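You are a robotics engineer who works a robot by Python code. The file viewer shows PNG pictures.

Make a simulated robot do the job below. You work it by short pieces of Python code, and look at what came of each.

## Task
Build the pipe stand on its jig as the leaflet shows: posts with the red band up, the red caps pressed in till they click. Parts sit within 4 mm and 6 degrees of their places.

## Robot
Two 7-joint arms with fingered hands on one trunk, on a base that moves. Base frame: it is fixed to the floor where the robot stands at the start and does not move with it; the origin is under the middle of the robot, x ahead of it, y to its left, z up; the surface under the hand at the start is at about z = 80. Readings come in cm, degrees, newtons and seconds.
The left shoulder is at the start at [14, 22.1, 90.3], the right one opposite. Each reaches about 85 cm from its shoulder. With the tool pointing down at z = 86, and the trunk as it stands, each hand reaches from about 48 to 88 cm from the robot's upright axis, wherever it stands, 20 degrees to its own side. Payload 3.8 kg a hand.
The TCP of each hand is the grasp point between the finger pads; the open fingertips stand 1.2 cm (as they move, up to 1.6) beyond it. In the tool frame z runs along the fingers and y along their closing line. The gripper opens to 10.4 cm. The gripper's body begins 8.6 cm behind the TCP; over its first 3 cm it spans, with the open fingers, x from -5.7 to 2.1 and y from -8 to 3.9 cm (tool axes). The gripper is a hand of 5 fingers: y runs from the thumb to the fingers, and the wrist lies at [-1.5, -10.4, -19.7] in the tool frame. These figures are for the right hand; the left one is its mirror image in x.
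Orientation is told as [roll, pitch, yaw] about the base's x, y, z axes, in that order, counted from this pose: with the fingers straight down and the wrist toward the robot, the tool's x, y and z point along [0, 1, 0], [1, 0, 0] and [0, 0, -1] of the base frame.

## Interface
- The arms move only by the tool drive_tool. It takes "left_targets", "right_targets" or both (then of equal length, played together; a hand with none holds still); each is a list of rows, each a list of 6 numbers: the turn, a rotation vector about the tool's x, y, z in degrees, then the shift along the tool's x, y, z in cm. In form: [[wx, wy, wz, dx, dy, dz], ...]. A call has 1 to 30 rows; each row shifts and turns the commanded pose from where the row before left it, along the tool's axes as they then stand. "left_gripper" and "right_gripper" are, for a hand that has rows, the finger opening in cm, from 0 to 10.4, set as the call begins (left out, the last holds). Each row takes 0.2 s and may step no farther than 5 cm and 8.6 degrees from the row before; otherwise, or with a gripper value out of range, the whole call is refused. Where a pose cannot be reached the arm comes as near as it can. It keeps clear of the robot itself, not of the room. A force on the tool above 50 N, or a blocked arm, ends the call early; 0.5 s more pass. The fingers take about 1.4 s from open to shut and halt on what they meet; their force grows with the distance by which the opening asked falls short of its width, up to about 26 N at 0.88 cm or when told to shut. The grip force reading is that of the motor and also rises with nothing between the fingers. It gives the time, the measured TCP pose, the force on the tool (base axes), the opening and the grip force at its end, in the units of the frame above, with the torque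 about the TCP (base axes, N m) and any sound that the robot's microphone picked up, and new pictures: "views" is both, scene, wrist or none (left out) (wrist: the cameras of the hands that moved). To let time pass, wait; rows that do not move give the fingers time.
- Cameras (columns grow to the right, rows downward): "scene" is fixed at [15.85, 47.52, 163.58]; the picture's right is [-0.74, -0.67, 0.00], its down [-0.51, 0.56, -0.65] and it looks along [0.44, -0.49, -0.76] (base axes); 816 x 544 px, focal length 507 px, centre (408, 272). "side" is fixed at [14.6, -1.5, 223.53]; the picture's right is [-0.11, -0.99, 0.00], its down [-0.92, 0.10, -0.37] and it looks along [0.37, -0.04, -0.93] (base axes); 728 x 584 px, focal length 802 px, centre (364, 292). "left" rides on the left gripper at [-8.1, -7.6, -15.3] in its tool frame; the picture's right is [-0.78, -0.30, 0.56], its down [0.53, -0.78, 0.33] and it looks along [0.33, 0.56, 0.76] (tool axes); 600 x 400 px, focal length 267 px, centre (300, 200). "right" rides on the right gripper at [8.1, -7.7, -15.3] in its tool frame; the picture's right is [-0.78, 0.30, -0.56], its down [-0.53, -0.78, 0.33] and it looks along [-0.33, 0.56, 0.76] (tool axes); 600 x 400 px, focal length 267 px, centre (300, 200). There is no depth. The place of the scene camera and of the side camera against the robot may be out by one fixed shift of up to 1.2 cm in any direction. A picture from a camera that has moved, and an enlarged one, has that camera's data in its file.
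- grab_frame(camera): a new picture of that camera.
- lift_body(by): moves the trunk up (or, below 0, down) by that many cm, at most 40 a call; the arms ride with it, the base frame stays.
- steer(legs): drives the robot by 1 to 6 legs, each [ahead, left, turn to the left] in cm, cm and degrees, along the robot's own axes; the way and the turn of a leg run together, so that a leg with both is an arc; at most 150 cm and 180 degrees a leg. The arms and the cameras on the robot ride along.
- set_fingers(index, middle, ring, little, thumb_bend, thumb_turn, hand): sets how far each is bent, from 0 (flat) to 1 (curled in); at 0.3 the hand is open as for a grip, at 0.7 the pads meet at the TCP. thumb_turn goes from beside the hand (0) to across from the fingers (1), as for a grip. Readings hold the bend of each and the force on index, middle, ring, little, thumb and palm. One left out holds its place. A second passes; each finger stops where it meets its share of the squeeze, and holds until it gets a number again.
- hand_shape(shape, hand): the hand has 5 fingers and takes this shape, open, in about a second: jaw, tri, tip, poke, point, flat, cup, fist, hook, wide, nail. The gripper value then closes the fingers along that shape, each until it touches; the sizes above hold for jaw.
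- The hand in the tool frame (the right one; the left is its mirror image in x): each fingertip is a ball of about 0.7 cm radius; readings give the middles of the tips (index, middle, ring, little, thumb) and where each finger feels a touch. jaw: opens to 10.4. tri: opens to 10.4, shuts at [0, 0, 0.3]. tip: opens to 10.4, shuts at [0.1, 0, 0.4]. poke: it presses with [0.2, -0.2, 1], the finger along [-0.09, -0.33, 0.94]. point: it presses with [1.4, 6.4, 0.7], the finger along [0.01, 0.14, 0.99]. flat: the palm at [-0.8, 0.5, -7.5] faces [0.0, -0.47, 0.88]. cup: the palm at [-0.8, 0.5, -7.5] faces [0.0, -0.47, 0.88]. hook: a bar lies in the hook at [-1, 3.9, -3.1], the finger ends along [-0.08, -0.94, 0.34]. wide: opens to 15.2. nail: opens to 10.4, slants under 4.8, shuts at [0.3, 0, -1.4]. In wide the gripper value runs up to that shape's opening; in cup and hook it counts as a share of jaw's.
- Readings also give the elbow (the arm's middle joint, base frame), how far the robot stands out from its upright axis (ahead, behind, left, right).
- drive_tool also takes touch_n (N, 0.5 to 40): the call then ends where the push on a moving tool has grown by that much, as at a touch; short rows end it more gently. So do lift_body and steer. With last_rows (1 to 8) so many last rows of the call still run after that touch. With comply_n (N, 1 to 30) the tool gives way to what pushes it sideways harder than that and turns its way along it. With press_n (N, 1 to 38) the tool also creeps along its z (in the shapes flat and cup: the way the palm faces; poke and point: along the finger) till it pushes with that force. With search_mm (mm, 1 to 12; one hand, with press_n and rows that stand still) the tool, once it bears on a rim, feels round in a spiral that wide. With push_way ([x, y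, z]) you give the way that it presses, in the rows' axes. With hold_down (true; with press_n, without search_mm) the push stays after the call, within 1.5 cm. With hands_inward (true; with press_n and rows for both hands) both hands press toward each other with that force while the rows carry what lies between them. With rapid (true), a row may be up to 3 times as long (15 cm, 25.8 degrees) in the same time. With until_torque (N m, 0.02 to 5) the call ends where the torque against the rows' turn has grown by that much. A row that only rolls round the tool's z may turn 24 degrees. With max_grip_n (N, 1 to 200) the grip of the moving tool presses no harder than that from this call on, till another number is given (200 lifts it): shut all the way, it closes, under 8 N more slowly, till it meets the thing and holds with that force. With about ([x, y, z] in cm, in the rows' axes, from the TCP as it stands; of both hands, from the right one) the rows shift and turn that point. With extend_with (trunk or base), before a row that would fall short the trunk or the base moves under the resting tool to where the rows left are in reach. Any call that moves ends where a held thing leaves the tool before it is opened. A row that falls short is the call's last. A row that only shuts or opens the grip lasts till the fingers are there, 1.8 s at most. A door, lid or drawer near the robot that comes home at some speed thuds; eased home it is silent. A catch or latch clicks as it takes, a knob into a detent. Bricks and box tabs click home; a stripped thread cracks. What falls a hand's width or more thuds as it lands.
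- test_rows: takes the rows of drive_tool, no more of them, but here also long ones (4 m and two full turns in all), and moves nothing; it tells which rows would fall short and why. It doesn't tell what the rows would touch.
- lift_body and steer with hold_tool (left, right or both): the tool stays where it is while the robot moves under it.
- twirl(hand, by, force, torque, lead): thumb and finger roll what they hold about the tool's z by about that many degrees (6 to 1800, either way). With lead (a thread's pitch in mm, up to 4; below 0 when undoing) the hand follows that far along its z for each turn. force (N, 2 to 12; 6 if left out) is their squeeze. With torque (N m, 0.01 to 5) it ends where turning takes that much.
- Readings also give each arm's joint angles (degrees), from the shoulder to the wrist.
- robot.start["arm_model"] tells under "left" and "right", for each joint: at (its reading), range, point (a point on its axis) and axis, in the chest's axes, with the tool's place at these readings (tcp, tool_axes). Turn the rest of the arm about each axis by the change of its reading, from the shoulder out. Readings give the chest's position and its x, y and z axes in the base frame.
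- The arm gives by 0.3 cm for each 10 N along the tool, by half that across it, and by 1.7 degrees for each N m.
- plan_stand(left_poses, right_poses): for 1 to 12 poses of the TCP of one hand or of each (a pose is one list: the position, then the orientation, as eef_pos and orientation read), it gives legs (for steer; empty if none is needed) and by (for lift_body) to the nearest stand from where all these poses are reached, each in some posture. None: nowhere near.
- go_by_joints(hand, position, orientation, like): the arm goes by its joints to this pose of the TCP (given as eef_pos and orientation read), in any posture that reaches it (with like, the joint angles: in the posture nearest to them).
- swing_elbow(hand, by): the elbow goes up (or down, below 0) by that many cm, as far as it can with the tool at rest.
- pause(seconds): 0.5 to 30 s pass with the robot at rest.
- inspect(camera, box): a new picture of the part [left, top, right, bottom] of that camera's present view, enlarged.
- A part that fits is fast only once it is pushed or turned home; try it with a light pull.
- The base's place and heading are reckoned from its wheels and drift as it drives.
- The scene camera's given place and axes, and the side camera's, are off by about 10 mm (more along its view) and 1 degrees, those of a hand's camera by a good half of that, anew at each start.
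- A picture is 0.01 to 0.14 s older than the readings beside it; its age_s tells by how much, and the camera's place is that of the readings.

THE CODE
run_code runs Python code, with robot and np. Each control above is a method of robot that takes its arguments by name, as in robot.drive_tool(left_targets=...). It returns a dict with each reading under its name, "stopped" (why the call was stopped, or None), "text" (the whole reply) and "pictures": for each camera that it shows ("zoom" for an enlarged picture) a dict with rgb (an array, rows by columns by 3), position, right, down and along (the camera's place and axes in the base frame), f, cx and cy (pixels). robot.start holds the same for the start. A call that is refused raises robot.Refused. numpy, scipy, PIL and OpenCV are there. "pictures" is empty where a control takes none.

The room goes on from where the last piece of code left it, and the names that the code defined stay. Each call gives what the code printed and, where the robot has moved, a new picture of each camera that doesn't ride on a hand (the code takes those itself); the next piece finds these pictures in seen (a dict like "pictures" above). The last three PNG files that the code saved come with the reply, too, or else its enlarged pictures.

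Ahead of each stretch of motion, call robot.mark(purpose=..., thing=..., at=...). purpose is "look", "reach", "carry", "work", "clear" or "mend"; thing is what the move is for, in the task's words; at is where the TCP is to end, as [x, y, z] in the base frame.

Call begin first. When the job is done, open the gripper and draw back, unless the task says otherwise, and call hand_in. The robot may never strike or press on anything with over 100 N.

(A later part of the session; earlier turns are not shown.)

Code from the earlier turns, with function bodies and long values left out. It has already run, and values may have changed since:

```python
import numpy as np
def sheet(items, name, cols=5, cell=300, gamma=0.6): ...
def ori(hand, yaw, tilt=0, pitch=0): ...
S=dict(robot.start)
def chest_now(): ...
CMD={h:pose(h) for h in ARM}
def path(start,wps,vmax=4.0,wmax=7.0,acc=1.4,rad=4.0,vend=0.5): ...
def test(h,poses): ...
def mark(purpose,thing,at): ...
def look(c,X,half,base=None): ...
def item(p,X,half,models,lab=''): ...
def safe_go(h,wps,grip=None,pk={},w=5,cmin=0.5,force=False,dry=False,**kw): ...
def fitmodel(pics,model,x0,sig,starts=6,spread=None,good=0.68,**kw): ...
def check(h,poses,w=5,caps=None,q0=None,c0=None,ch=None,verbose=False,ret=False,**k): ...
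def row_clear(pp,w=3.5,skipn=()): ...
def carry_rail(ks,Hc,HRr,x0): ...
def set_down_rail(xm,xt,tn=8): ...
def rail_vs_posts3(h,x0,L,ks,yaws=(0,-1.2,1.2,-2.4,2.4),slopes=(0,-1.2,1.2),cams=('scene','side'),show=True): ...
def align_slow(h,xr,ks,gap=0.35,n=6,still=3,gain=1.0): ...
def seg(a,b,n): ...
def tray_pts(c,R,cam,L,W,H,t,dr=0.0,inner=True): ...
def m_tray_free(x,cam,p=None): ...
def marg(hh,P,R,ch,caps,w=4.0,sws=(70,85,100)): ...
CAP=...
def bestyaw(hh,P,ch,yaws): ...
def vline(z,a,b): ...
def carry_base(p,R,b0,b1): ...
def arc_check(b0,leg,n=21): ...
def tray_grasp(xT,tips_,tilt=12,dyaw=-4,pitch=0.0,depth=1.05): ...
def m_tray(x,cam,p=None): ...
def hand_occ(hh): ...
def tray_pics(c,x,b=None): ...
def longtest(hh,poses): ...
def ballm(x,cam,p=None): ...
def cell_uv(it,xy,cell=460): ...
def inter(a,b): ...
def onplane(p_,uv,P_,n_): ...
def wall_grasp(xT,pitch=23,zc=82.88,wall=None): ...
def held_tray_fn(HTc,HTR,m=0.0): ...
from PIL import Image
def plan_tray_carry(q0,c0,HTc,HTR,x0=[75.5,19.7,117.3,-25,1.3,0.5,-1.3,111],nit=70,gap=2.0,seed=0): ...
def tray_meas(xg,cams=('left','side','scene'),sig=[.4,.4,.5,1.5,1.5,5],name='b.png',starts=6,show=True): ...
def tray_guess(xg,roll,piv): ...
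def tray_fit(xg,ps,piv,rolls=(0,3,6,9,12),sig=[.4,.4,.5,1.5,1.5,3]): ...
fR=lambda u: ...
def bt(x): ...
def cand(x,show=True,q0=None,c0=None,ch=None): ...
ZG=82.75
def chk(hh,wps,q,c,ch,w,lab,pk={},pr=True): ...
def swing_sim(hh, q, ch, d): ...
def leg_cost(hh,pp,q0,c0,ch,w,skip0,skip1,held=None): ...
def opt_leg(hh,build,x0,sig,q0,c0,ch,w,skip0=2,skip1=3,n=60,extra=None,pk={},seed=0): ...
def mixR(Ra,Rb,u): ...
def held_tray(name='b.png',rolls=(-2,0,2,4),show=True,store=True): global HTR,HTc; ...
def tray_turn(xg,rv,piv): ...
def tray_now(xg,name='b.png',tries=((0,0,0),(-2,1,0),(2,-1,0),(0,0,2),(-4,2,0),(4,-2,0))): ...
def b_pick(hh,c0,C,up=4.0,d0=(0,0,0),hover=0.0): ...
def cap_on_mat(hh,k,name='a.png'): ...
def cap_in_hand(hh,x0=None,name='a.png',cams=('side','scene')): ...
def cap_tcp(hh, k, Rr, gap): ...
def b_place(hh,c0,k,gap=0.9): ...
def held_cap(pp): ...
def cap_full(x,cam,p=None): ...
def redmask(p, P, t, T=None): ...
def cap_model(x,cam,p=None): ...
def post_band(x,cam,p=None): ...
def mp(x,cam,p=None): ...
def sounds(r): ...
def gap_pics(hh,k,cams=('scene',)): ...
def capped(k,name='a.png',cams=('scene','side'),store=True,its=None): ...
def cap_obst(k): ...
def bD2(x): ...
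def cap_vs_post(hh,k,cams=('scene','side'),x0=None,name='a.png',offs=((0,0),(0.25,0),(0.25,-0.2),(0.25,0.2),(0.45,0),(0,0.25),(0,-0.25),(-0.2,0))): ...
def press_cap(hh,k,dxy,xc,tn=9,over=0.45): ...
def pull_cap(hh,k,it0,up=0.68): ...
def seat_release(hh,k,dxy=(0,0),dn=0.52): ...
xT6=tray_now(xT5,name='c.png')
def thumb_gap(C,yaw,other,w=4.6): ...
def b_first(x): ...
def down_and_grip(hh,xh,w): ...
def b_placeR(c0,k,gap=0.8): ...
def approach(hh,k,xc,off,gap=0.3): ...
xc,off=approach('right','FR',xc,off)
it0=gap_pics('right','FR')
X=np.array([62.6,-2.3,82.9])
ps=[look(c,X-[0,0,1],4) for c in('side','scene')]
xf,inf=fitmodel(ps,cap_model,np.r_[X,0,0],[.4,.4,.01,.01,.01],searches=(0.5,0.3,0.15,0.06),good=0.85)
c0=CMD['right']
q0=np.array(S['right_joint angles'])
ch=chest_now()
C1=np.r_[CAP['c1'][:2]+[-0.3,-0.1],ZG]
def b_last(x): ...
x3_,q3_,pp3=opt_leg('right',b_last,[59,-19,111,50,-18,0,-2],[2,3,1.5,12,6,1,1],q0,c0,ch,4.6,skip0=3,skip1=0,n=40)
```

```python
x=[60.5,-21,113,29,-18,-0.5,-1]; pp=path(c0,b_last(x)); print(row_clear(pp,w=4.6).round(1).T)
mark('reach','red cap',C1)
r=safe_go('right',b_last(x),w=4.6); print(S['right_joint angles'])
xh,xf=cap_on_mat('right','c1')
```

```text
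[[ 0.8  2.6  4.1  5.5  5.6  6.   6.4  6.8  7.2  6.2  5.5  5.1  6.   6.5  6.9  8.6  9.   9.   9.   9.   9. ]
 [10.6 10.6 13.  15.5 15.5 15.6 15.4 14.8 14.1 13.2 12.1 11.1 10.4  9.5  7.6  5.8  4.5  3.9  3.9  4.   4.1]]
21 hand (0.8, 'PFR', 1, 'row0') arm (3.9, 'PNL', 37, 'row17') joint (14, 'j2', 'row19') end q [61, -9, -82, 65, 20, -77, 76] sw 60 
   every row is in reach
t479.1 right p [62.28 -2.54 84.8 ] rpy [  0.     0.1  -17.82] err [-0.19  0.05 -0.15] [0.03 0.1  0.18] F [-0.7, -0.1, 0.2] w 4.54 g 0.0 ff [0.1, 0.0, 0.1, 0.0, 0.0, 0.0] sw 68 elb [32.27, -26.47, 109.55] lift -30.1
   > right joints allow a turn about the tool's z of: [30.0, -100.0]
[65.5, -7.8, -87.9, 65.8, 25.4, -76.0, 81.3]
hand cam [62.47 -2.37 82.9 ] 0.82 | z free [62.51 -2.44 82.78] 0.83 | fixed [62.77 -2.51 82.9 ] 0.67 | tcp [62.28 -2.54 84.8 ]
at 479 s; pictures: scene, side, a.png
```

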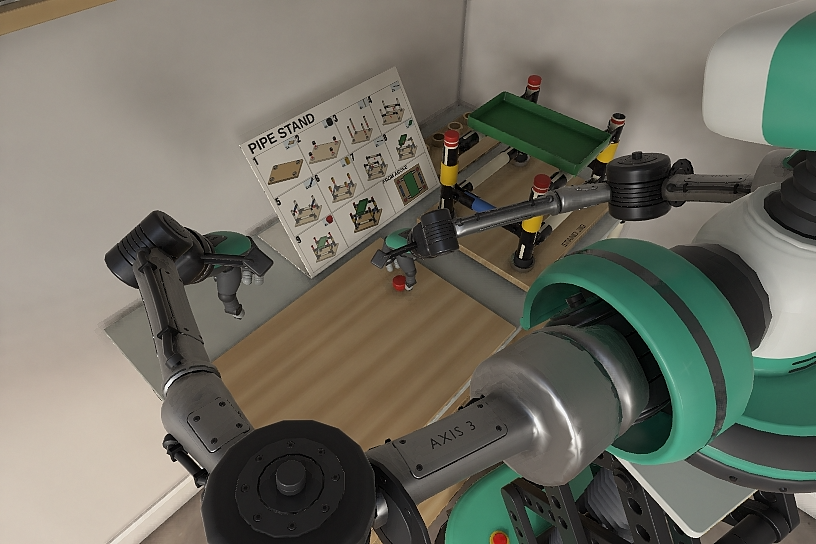

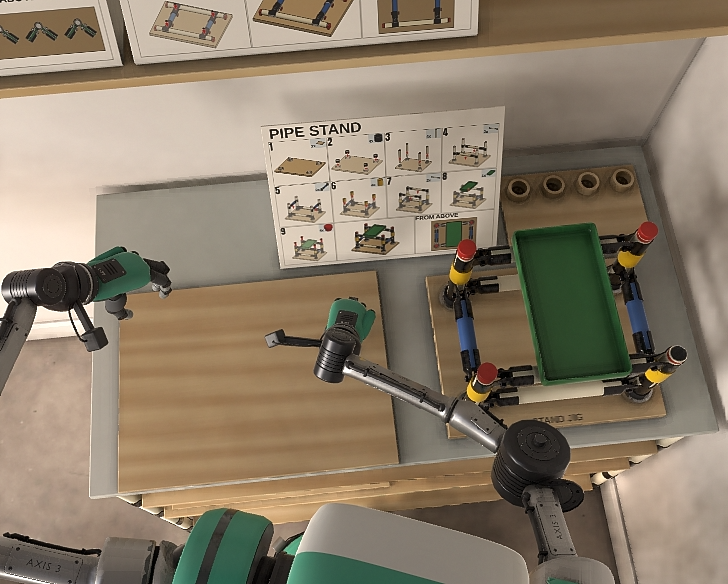

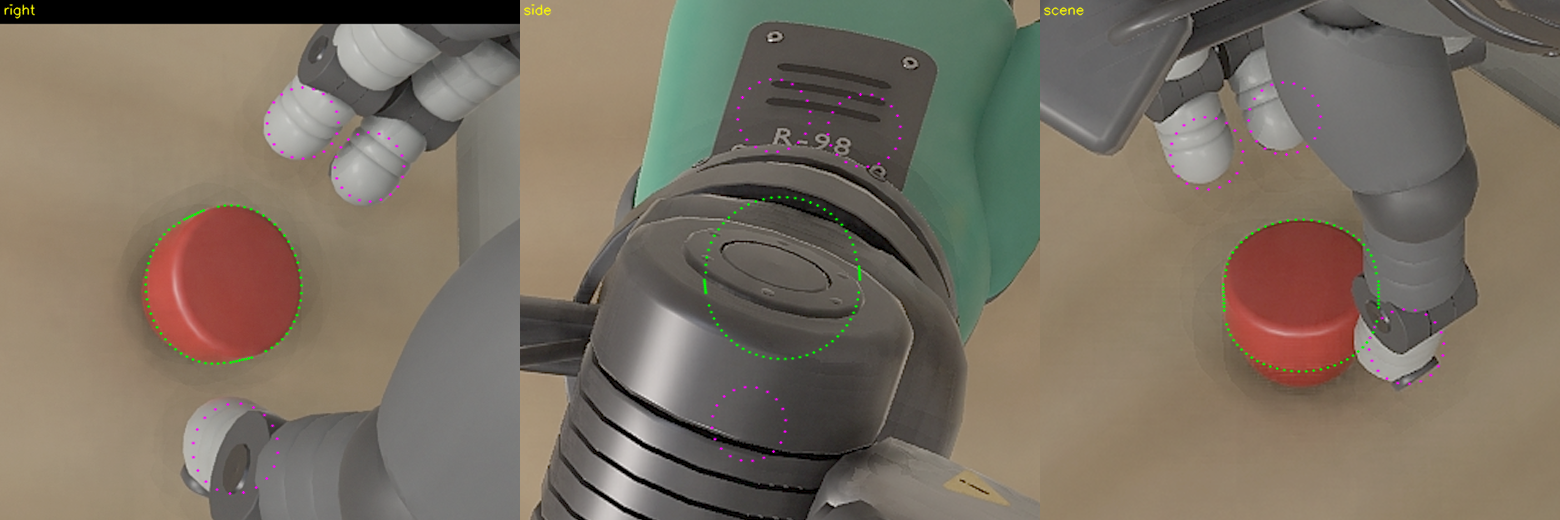

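```python
xh[:3]=[62.49,-2.41,82.88]
x=down_and_grip('right',xh,4.6)
c0=CMD['right']; q0=np.array(S['right_joint angles']); ch=chest_now()
bB=b_placeR(c0,'NR')
xB,qB_,ppB=opt_leg('right',bB,[58,-21,111,30,-20,1.5,2.5],[2,3,1.5,12,6,0.7,0.7],q0,c0,ch,3,skip0=0,skip1=3,n=30,extra=lambda Q,x:0.3*max(0,x[6]-3.5)**2+0.5*max(0,110-x[2])**2)
print(held_cap(ppB)); print(row_clear(ppB,w=3).round(1).T)
for d in(-5,0,5): print(check('right',ppB,w=3,q0=swing_sim('right',q0,ch,d)))
```

```text
[ 0.12  0.16 -2.12]
3 hand (9.0, 'table', 0, 'row0') arm (3.7, 'PNL', 37, 'row0') joint (13, 'j2', 'row2') end q [64, -9, -89, 62, 24, -73, 82] sw 68 
   every row is in reach
t480.1 right p [62.41 -2.39 82.67] rpy [  0.1    0.1  -17.82] err [-0.18  0.04 -0.16] [0.13 0.06 0.18] F [0.5, -0.1, -0.3] w 4.54 g 0.0 ff [0.0, 0.0, 0.0, 0.0, 0.0, 0.0] sw 68 elb [31.72, -25.77, 108.45] lift -30.1
   > right joints allow a turn about the tool's z of: [20.0, -100.0]
cap [62.52 -2.42 82.75  1.07 -1.1 ] 0.99 76 in tool [ 0.01  0.11 -0.08] [-0.01  0.02 -1.  ]
t482.8 right p [62.43 -2.4  82.66] rpy [  0.1    0.1  -17.82] err [-0.16  0.03 -0.17] [0.13 0.06 0.18] F [0.2, 0.7, 0.0] w 2.18 g 14.9 ff [7.9, 6.2, 0.0, 0.1, 14.5, 0.0] sw 68 elb [31.72, -25.77, 108.45] lift -30.1
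   > right joints allow a turn about the tool's z of: [20.0, -100.0]
[[0.92, 1.81, 0.39], [-0.86, 1.69, 0.43], [-2.51, -0.49, -6.54], [-3.68, -0.51, -7.0], [0.02, -1.91, 0.3]] [[0.72, 1.43, 0.41], [-0.7, 1.28, 0.38], None, None, [0.07, -1.41, 0.3]]
cap [62.54 -2.42 82.76  0.62 -0.42] 0.98 52 in tool [ 0.01  0.11 -0.11] [-0.    0.01 -1.  ]
cost 8.5->8.4 (4.6, 3.7, 14, 8) len 70 [ 55. -29. 112.  -2. -31.   2.   2.] q [ 68.  79. -56. 112.  62. -73.  46.] sw 82
3.960515056607849
[[ 9.   9.   9.   9.   7.7  6.4  5.9  5.9  5.3  4.8  4.6  4.9  5.8  5.9  5.6  5.3  5.9  3.9  2.2  1.5]
 [ 3.7  3.7  3.7  4.7  5.9  7.6  9.5 10.3 11.9 13.8 14.  12.5 11.1 10.1  9.4  8.9  8.7  8.6  8.6  8.6]]
hand (1.5, 'PNR', 1, 'row19') arm (3.6, 'PNL', 37, 'row2') joint (14, 'j2', 'row0') end q [60, 78, -48, 112, 61, -74, 45] sw 79
hand (1.5, 'PNR', 1, 'row19') arm (3.7, 'PNL', 37, 'row0') joint (14, 'j2', 'row0') end q [68, 79, -57, 112, 62, -73, 46] sw 81
hand (1.5, 'PNR', 1, 'row19') arm (3.7, 'PNL', 37, 'row0') joint (14, 'j2', 'row0') end q [75, 80, -65, 112, 63, -71, 47] sw 83
at 483 s; pictures: scene, side, b.png, a.png
```

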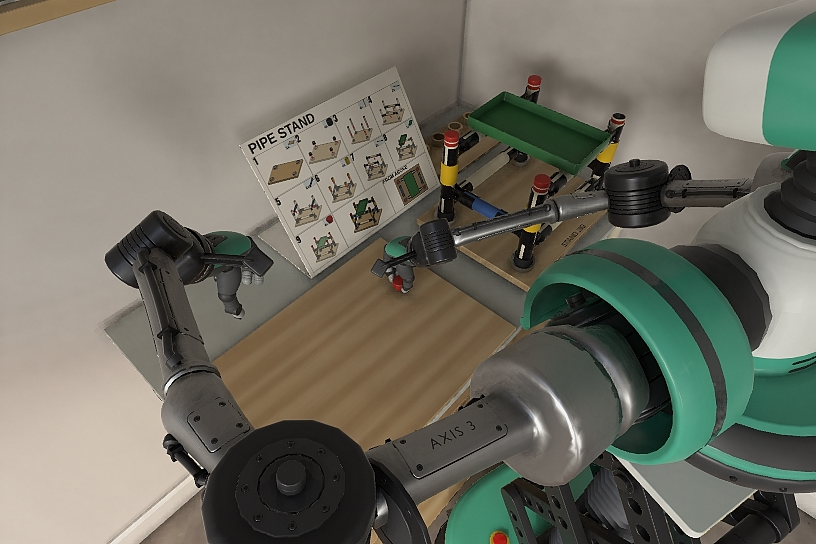

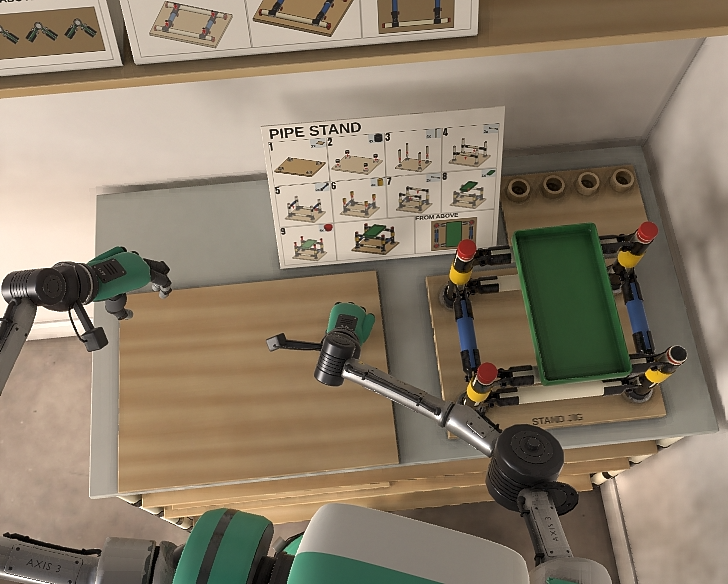

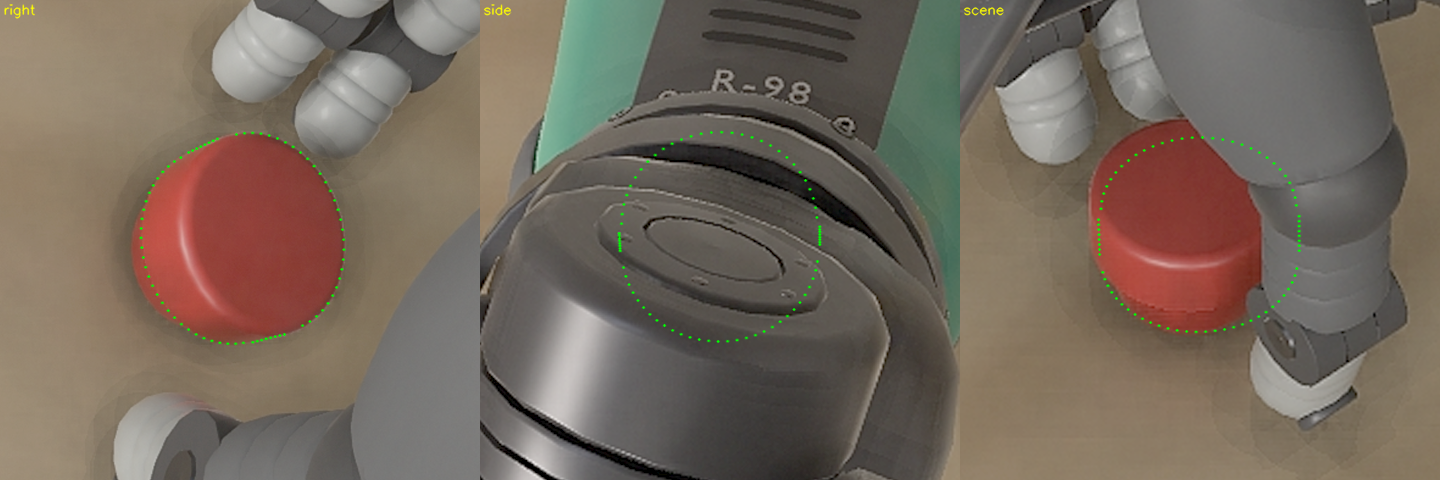

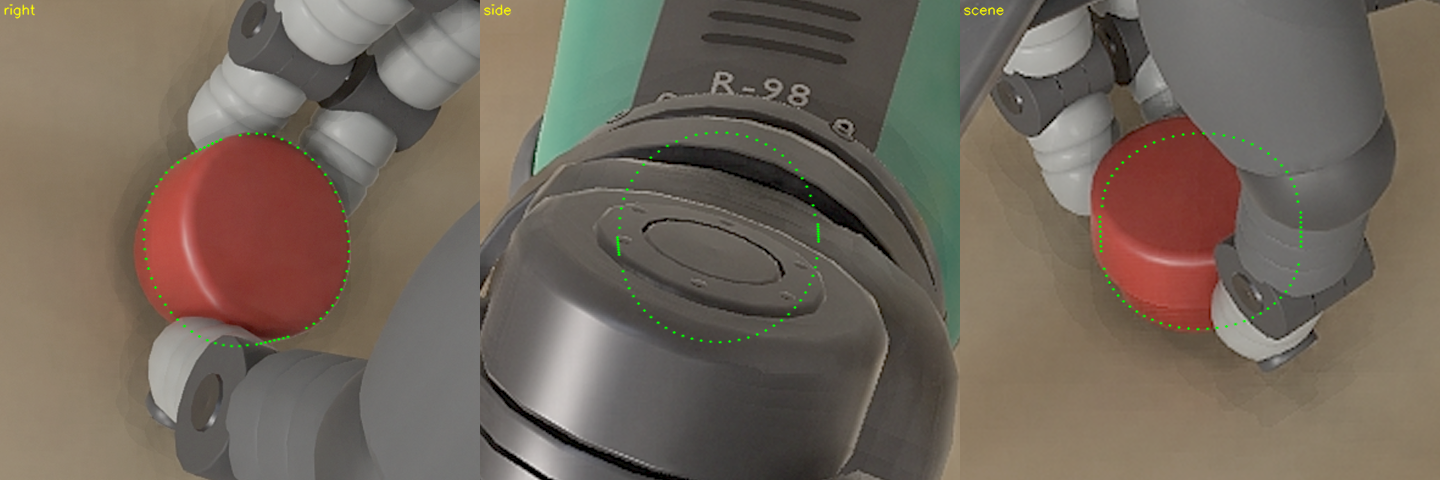

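```python
x=[56,-26,112,10,-20,1.5,2]; pp=path(c0,bB(x)); print(held_cap(pp)); print(row_clear(pp,w=3).round(1).T)
for d in(-5,5): print(check('right',pp,w=3,q0=swing_sim('right',q0,ch,d)))
mark('carry','red cap',pp[-1][0]-[0,0,2.0])
r=safe_go('right',bB(x),w=3); print(S['right_joint angles'],S['right_finger forces'],S['right_fingertips'])
xc,off=cap_vs_post('right','NR')
```

```text
4.245750927965479
[[ 9.   9.   9.   9.   7.9  6.5  6.1  6.2  6.3  5.6  5.4  5.3  5.9  5.8  5.6  5.3  6.1  4.   2.2  1.4]
 [ 3.7  3.7  3.8  5.   6.3  8.1 10.1 11.9 13.2 14.8 14.4 12.6 11.1 10.   9.2  8.8  8.6  8.6  8.7  8.7]]
hand (1.4, 'PNR', 1, 'row19') arm (3.6, 'PNL', 37, 'row2') joint (14, 'j2', 'row0') end q [57, 79, -45, 110, 68, -68, 32] sw 80
hand (1.4, 'PNR', 1, 'row19') arm (3.7, 'PNL', 37, 'row0') joint (14, 'j2', 'row0') end q [73, 81, -63, 110, 70, -66, 33] sw 83
20 hand (1.4, 'PNR', 1, 'row19') arm (3.7, 'PNL', 37, 'row0') joint (14, 'j2', 'row0') end q [65, 80, -54, 110, 69, -67, 33] sw 82 
   every row is in reach
t487.3 right p [ 47.15 -53.94 106.17] rpy [  0.     0.   -19.42] err [ 0.18 -0.04 -0.05] [0.   0.   0.58] F [-0.1, 0.4, -0.8] w 2.25 g 15.0 ff [9.3, 6.8, 0.0, 0.0, 14.6, 0.0] sw 82 elb [5.04, -54.84, 120.48] lift -30.1
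   > right joints allow a turn about the tool's z of: [160.0, -130.0]
[65.5, 79.7, -53.9, 109.3, 69.3, -67.3, 31.9] [9.3, 6.8, 0.0, 0.0, 14.6, 0.0] [[0.83, 1.81, 0.43], [-0.94, 1.67, 0.29], [-2.44, -0.38, -6.52], [-3.67, -0.52, -6.96], [0.16, -1.89, 0.23]]
[(249, [47.4, -54.0]), (249, [47.4, -54.0]), (206, [47.45, -54.08]), (154, [47.32, -53.76])]
cap [ 47.4  -54.   106.56   0.8   -0.75   0.1   -0.22   0.14  -0.02   0.01] 0.88 284 
  plug bottom - post top [ 0.11 -0.01  1.03] post [ 47.26 -53.96 103.43] [0.2  0.16]
at 487 s; pictures: scene, side, a.png
```

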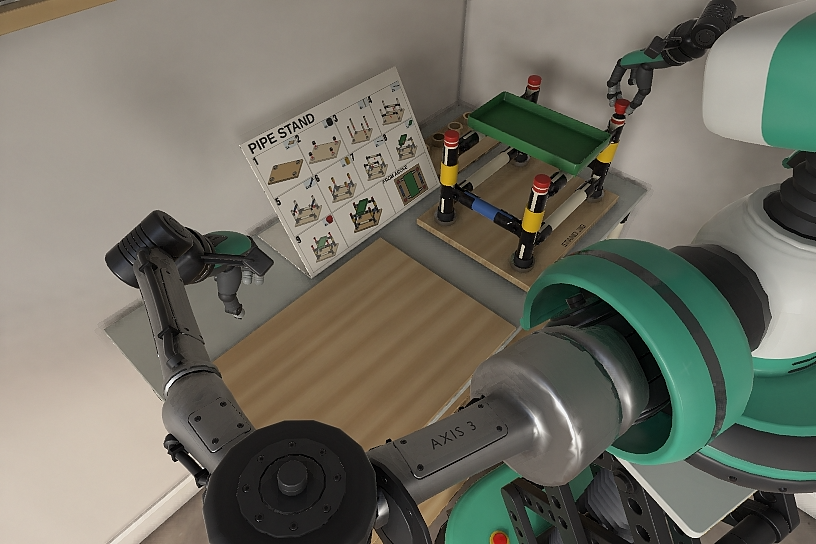

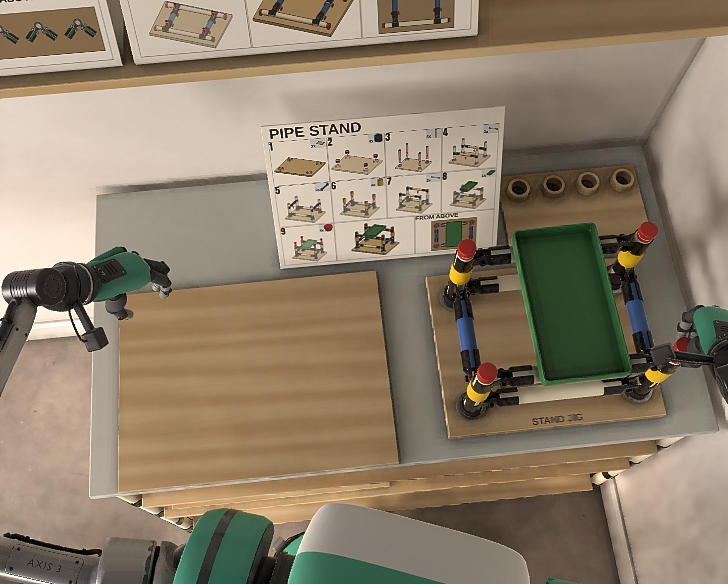

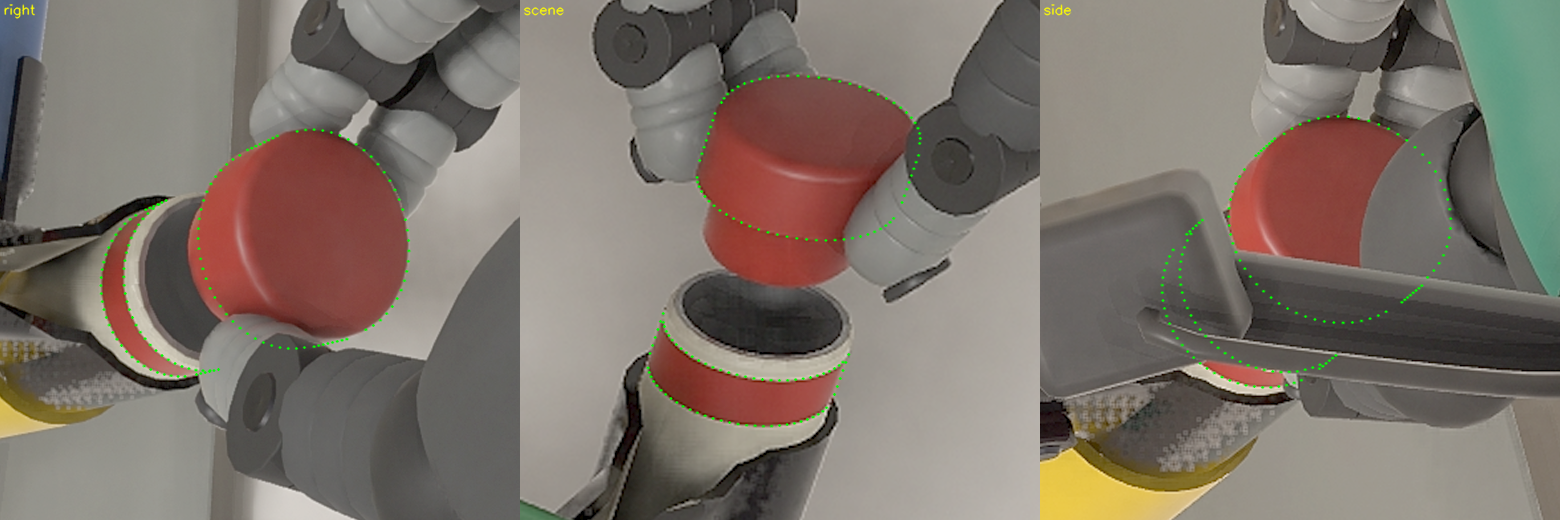

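```python
xc,off=approach('right','NR',xc,off)
```

```text
3 hand (1.0, 'PNR', 0, 'row2') arm (8.6, 'wallR', 26, 'row1') joint (34, 'j4', 'row0') end q [65, 80, -54, 110, 69, -66, 32] sw 82 
   every row is in reach
t488.2 right p [ 47.   -53.65 105.37] rpy [  0.     0.   -19.42] err [ 0.15  0.22 -0.13] [0.   0.   0.58] F [-0.5, 0.7, -1.0] w 2.24 g 15.0 ff [8.7, 7.8, 0.1, 0.0, 14.5, 0.0] sw 82 elb [4.77, -54.8, 120.43] lift -30.1
   > right joints allow a turn about the tool's z of: [160.0, -170.0]
[(236, [47.33, -53.94]), (236, [47.33, -53.94]), (236, [47.33, -53.94]), (233, [47.33, -53.94])]
cap [ 47.33 -53.94 105.8    1.15  -1.05   0.1   -0.09   0.08  -0.01   0.01] 0.9 263 
  plug bottom - post top [0.03 0.05 0.27] post [ 47.25 -53.95 103.43] [0.18 0.18]
at 488 s; pictures: scene, side, a.png
```

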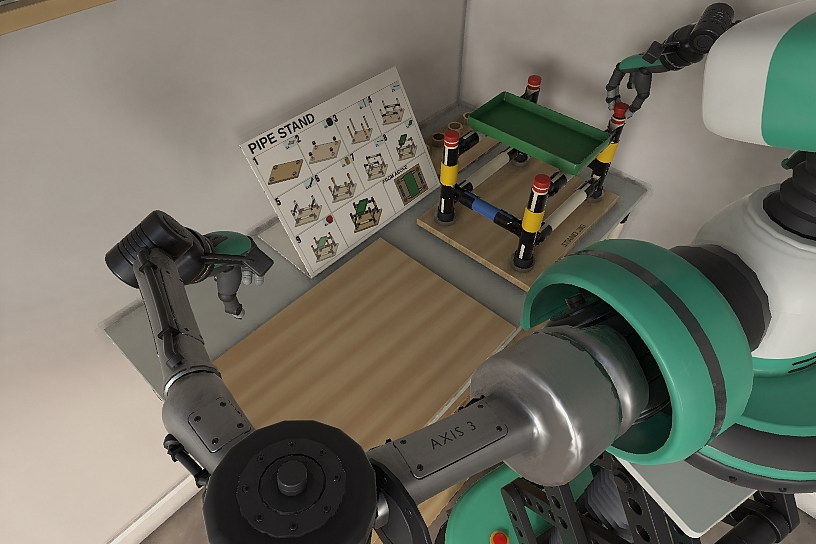

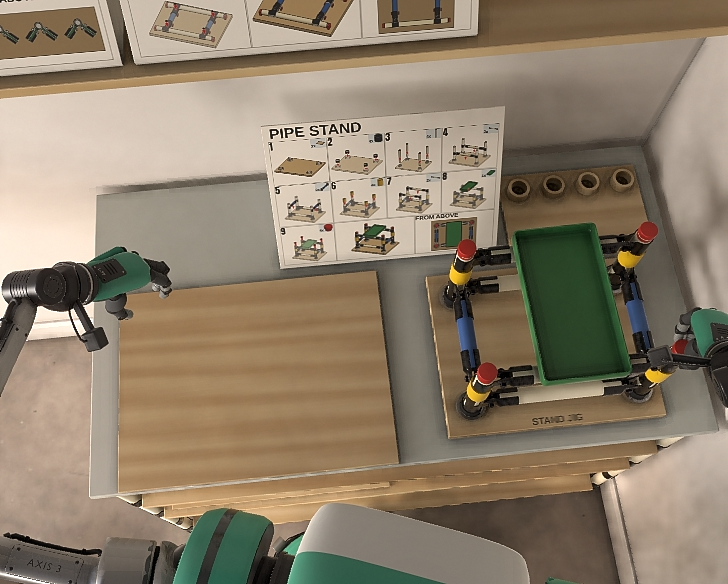

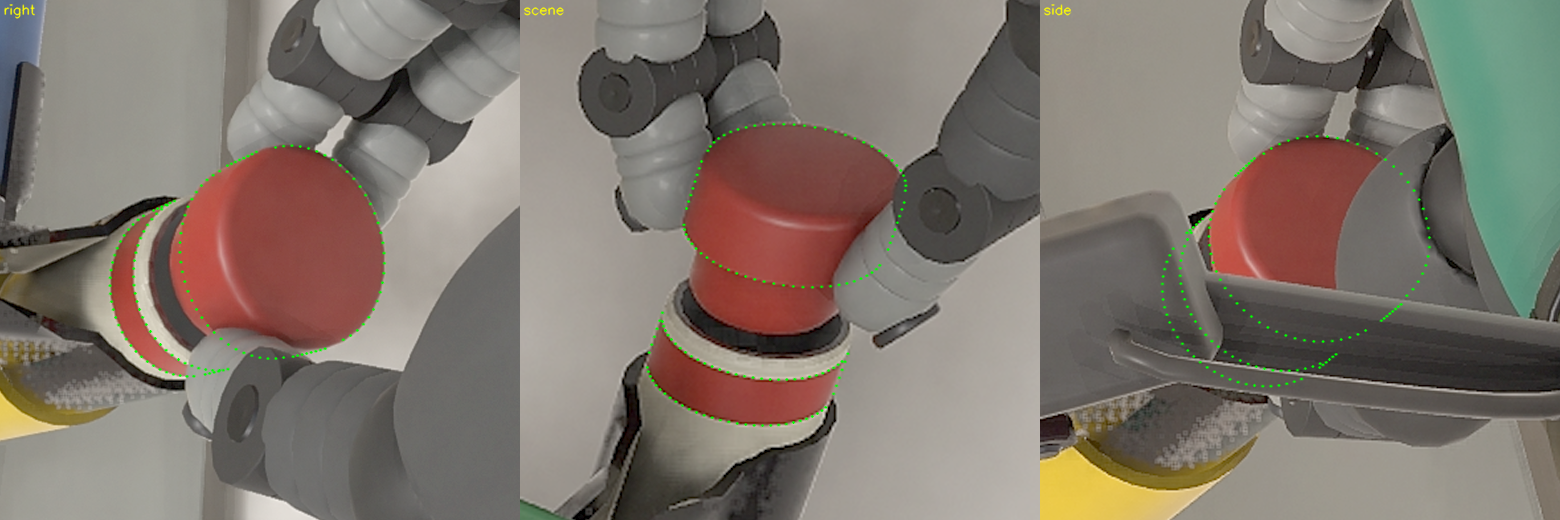

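```python
r=press_cap('right','NR',[-0.06,-0.03],xc)
it0=gap_pics('right','NR'); sheet(it0,'a.png',cols=4,cell=400,gamma=0.55)
```

```text
9 hand (-0.0, 'PNR', 0, 'row8') arm (8.6, 'wallR', 26, 'row0') joint (34, 'j4', 'row0') end q [63, 80, -55, 110, 67, -64, 33] sw 83 
   every row is in reach
t490.3 right p [ 47.05 -54.03 104.01] rpy [  0.    -0.3  -19.62] err [ 0.26 -0.13  0.26] [-0.1  -0.28  0.38] F [0.4, 0.0, 6.6] w 2.25 g 15.1 ff [9.0, 7.7, 0.0, 0.0, 15.0, 0.0] sw 84 elb [4.79, -54.35, 120.2] lift -30.1
   > right joints allow a turn about the tool's z of: [160.0, -170.0]
   > heard: snap
sank 1.36 of 1.30 ['heard: snap'] [[0.83, 1.81, 0.43], [-0.93, 1.68, 0.4], [-2.44, -0.38, -6.52], [-3.67, -0.52, -6.96], [0.02, -1.84, 0.33]]
at 490 s; pictures: scene, side, a.png
```

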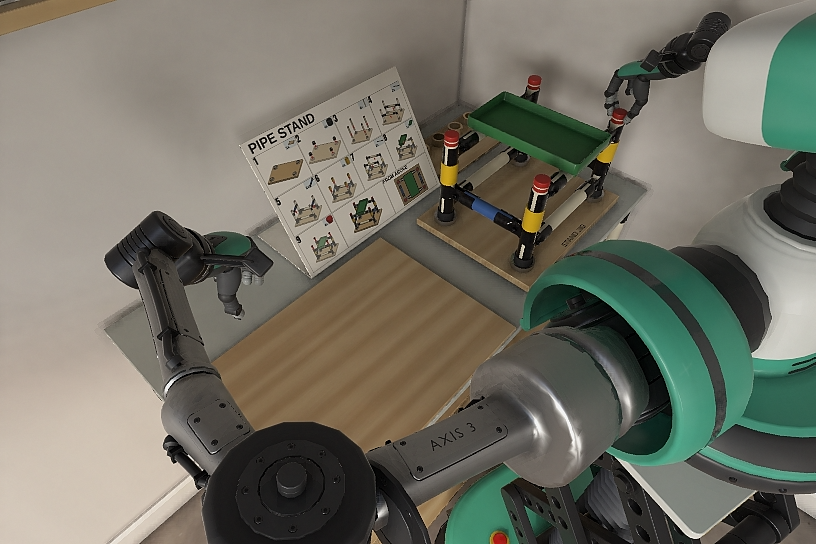

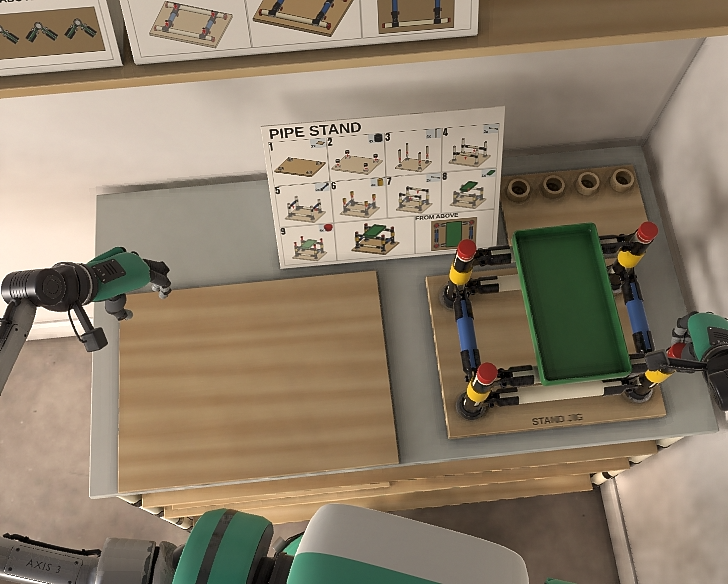

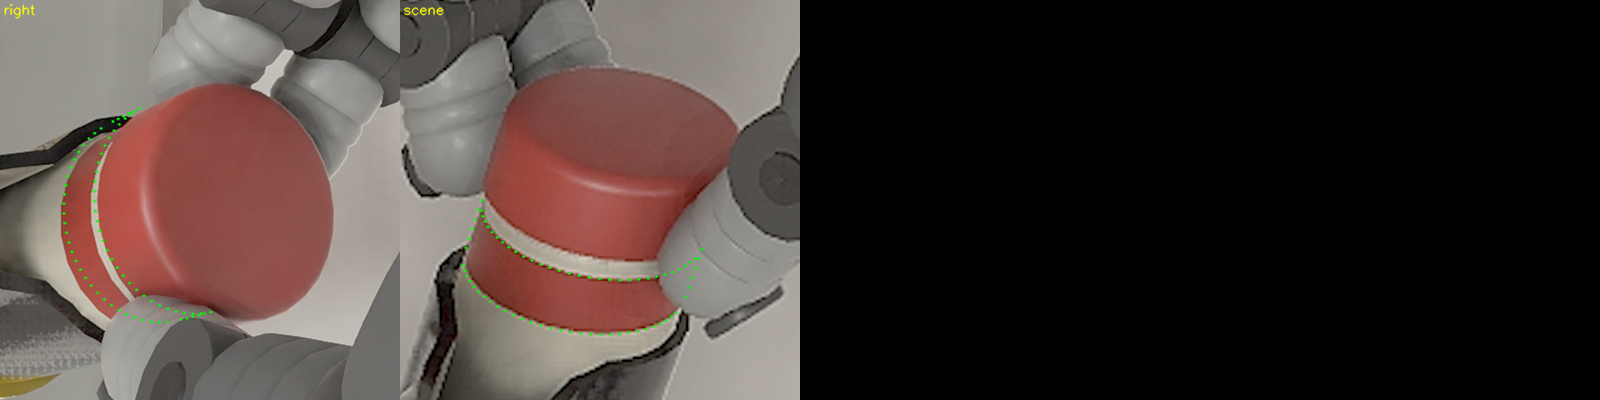

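```python
r=pull_cap('right','NR',it0,0.74)
x=capped('NR',name='b.png')
```

```text
t491.5 right p [ 47.09 -53.98 104.35] rpy [  0.1   -0.1  -19.52] err [ 0.3  -0.08 -0.14] [ 0.06 -0.13  0.48] F [0.0, 0.8, -1.4] w 2.0 g 15.3 ff [7.6, 6.0, 0.0, 0.0, 12.0, 0.1] sw 83 elb [4.79, -54.35, 120.2] lift -30.1
   > right joints allow a turn about the tool's z of: [160.0, -170.0]
rose 0.3399999999999892 [] [0.23, 0.41, -2.18]
NR post top [ 47.24 -54.03 103.71] cap top above it 1.07 off foot [ 0.06 -0.01] 0.77 162
at 492 s; pictures: scene, side, a.png, b.png
```

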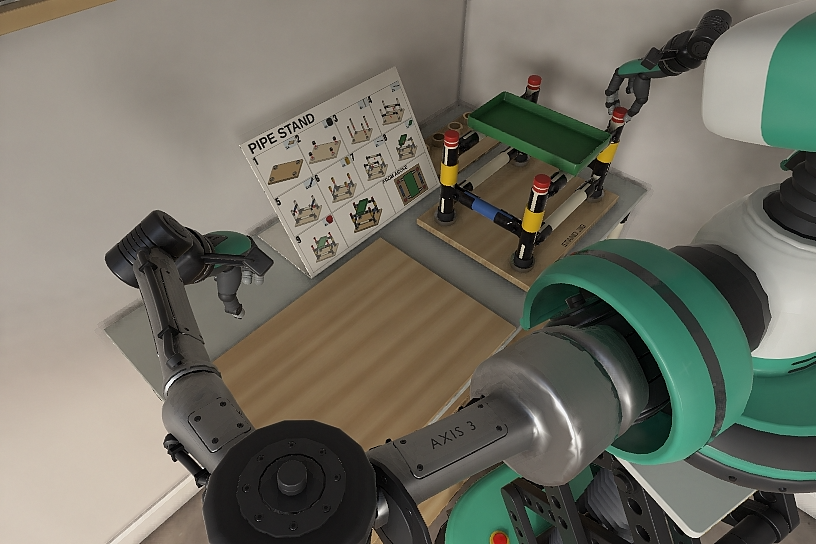

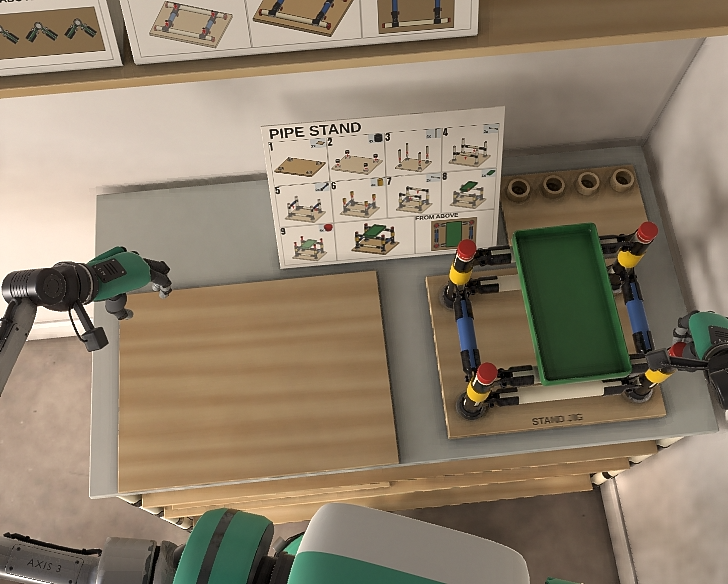

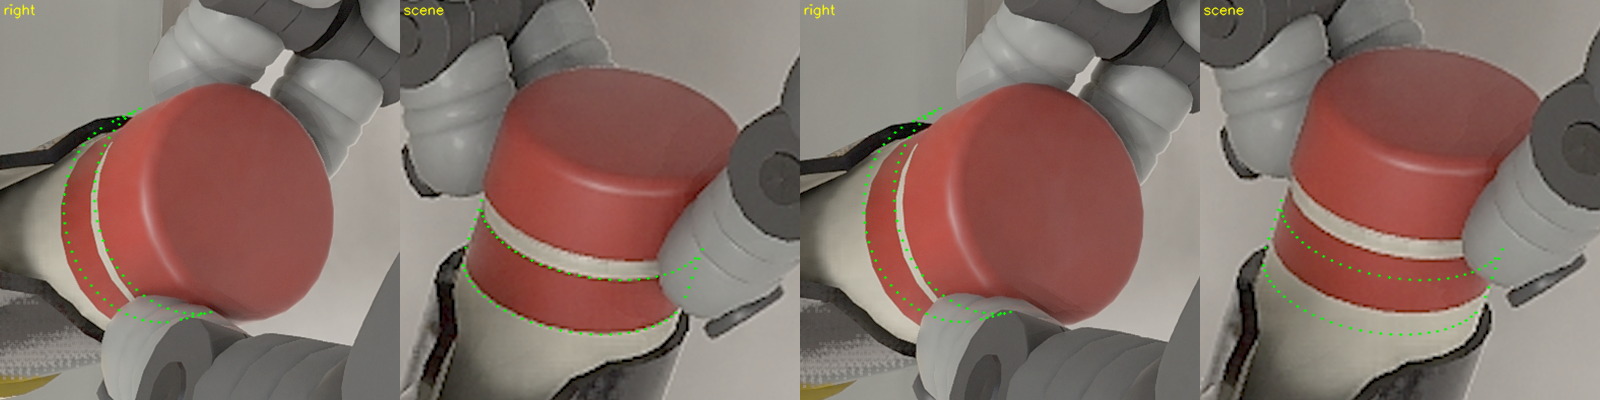

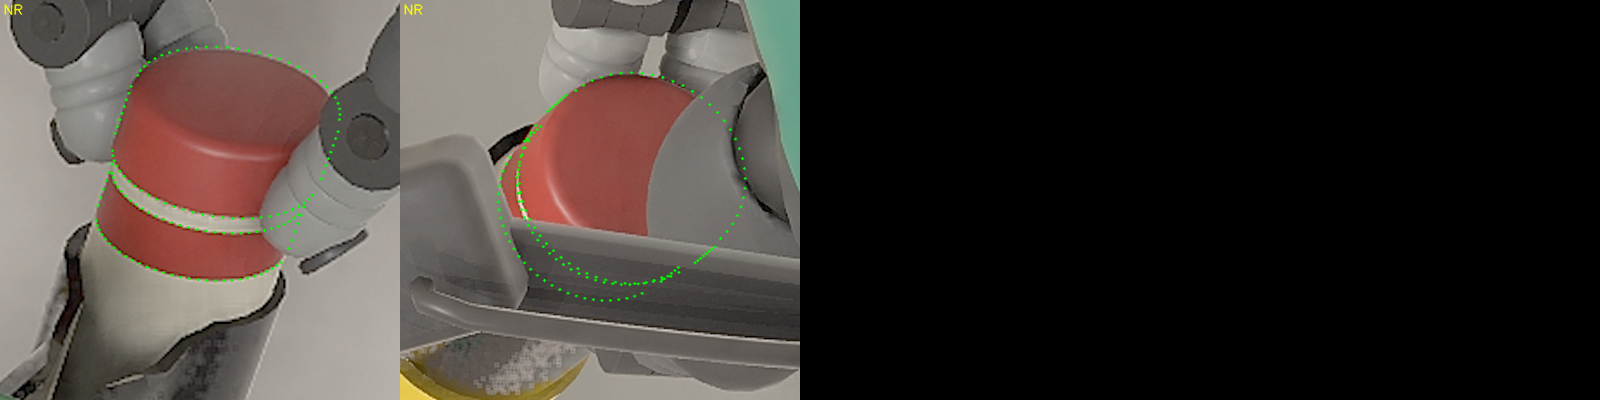

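```python
x=seat_release('right','NR',dxy=(-0.03,0),dn=0.62)
c0=CMD['right']; q0=np.array(S['right_joint angles']); ch=chest_now()
for E in ([35,-52,114],[32,-52,113],[37,-52,116]):
    wpsR=[(c0[0]+[0,0,6],c0[1],2.5),(np.array(E,float),ori('right',-25,0,8))]; pp=path(c0,wpsR); print(E,len(pp),check('right',pp,w=6),test('right',pp)); print(row_clear(pp,w=5).round(1).T)
```

```text
t492.3 right p [ 46.97 -54.01 104.01] rpy [  0.1   -0.2  -19.52] err [ 0.21 -0.11  0.14] [ 0.03 -0.22  0.48] F [0.6, 0.3, 2.2] w 2.0 g 15.0 ff [7.5, 6.4, 0.1, 0.1, 12.8, 0.0] sw 83 elb [4.79, -54.35, 120.2] lift -30.1
   > right joints allow a turn about the tool's z of: [160.0, -170.0]
t493.8 right p [ 47.05 -53.96 103.62] rpy [  0.     0.   -19.52] err [ 0.29 -0.06 -0.25] [0.   0.   0.48] F [0.4, -0.8, -0.4] w 4.65 g 0.1 ff [0.0, 0.0, 0.0, 0.1, 0.0, 0.0] sw 83 elb [4.79, -54.35, 120.2] lift -30.1
   > right joints allow a turn about the tool's z of: [160.0, -170.0]
NR post top [ 47.22 -53.94 103.43] cap top above it 1.03 off foot [0.03 0.08] 0.61 209
[35, -52, 114] 7 hand (1.4, 'PNR', 0, 'row0') arm (8.5, 'wallR', 26, 'row1') joint (9, 'j4', 'row6') end q [71, 112, -52, 134, 81, -59, 39] sw 93 every row is in reach
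[[ 0.9  2.6  4.5  6.3  8.7  9.   9. ]
 [ 8.6  8.5  8.8  9.5 10.9 12.2 13. ]]
[32, -52, 113] 8 hand (1.4, 'PNR', 0, 'row0') arm (8.5, 'wallR', 26, 'row1') joint (5, 'j4', 'row7') end q [73, 121, -56, 138, 84, -53, 35] sw 96 every row is in reach
[[ 0.9  2.4  4.2  5.3  7.8  9.   9.   9. ]
 [ 8.6  8.5  8.8  9.4 11.  13.  14.7 15.4]]
[37, -52, 116] 7 hand (1.4, 'PNR', 0, 'row0') arm (8.5, 'wallR', 26, 'row1') joint (13, 'j4', 'row6') end q [72, 105, -49, 130, 81, -65, 39] sw 88 every row is in reach
[[ 0.9  2.5  4.8  6.9  9.   9.   9. ]
 [ 8.6  8.5  8.7  9.1 10.  10.8 11.3]]
at 494 s; pictures: scene, side, a.png
```

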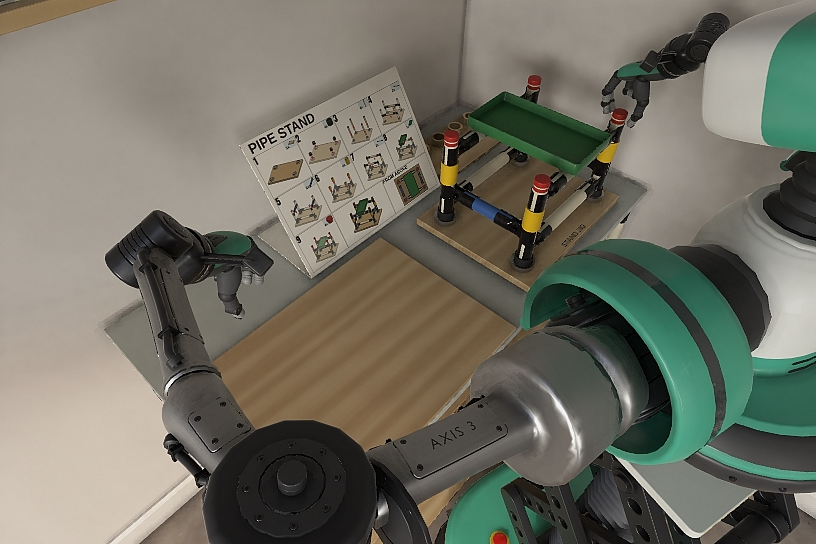

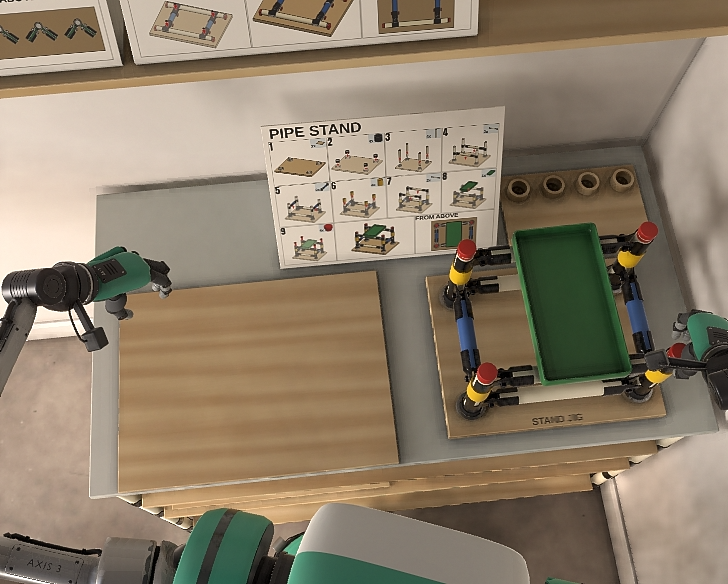

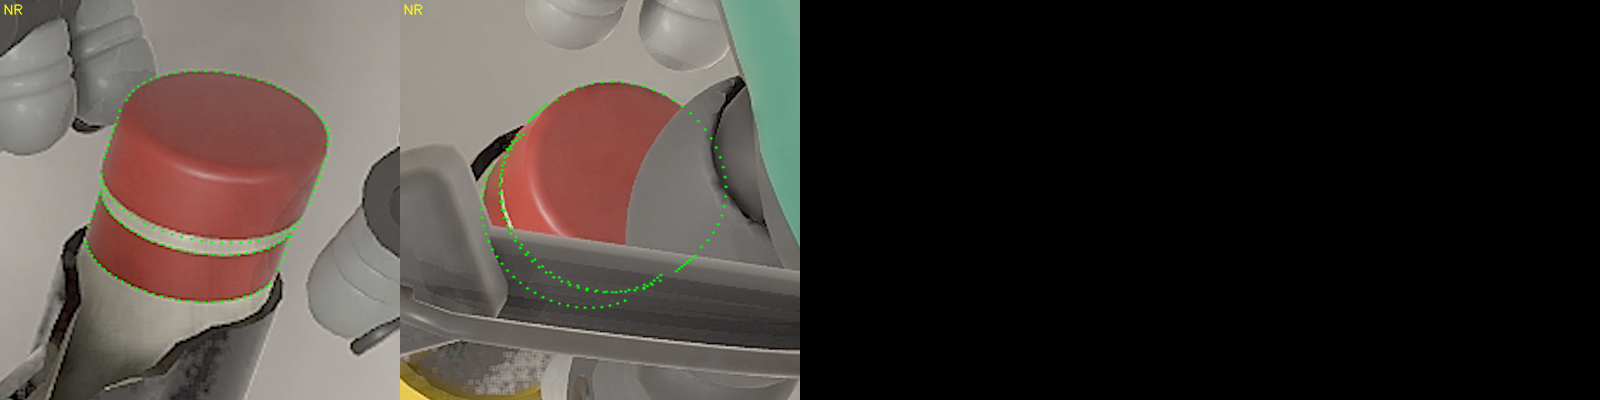

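```python
wpsR=[(c0[0]+[0,0,6],c0[1],2.5),(np.array([37,-52,117.]),ori('right',-22,0,6))]
mark('clear','red cap',wpsR[-1][0])
r=safe_go('right',wpsR,grip=8.0,w=6)
its=[]
for k in('FL','NL','FR','NR'): capped(k,its=its)
sheet(its,'a.png',cols=4,cell=360,gamma=0.55)
xT7=tray_now(xT6,name='b.png')
z1=robot.inspect(camera='scene',box=[385,60,685,300])['pictures']['zoom']['rgb']; z2=robot.inspect(camera='side',box=[410,205,710,446])['pictures']['zoom']['rgb']
H=min(z1.shape[0],z2.shape[0]); Image.fromarray((255*(np.hstack([z1[:H],z2[:H]])/255.)**0.7).astype(np.uint8)).save('c.png')
```

```text
7 hand (1.4, 'PNR', 0, 'row0') arm (8.5, 'wallR', 26, 'row1') joint (16, 'j4', 'row6') end q [73, 103, -47, 127, 85, -68, 34] sw 86 
   every row is in reach
t495.7 right p [ 37.21 -52.16 116.73] rpy [ -0.2   -5.9  -21.62] err [ 0.21 -0.16 -0.27] [-0.15  0.17  0.36] F [-0.3, -0.5, 0.2] w 7.89 g 0.0 ff [0.0, 0.0, 0.1, 0.0, 0.1, 0.0] sw 85 elb [-5.48, -52.16, 125.95] lift -30.1
   > right joints allow a turn about the tool's z of: [50.0, -120.0]
FL post top [ 68.29 -24.07 103.42] cap top above it 1.07 off foot [-0.07  0.07] 0.72 296
NL post top [ 47.28 -23.91 103.43] cap top above it 1.01 off foot [-0.02  0.05] 0.64 296
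FR post top [ 68.24 -54.12 103.41] cap top above it 1.06 off foot [0.01 0.08] 0.69 296
NR post top [ 47.22 -53.95 103.43] cap top above it 1.02 off foot [0.03 0.07] 0.68 296
tray [ 57.78 -39.08 103.83   0.52  -0.09  -0.4 ] 0.83 vs place [ 0.   -0.02  0.18  0.67 -0.09 -0.4 ]
at 496 s; pictures: scene, side, a.png, b.png, c.png
```

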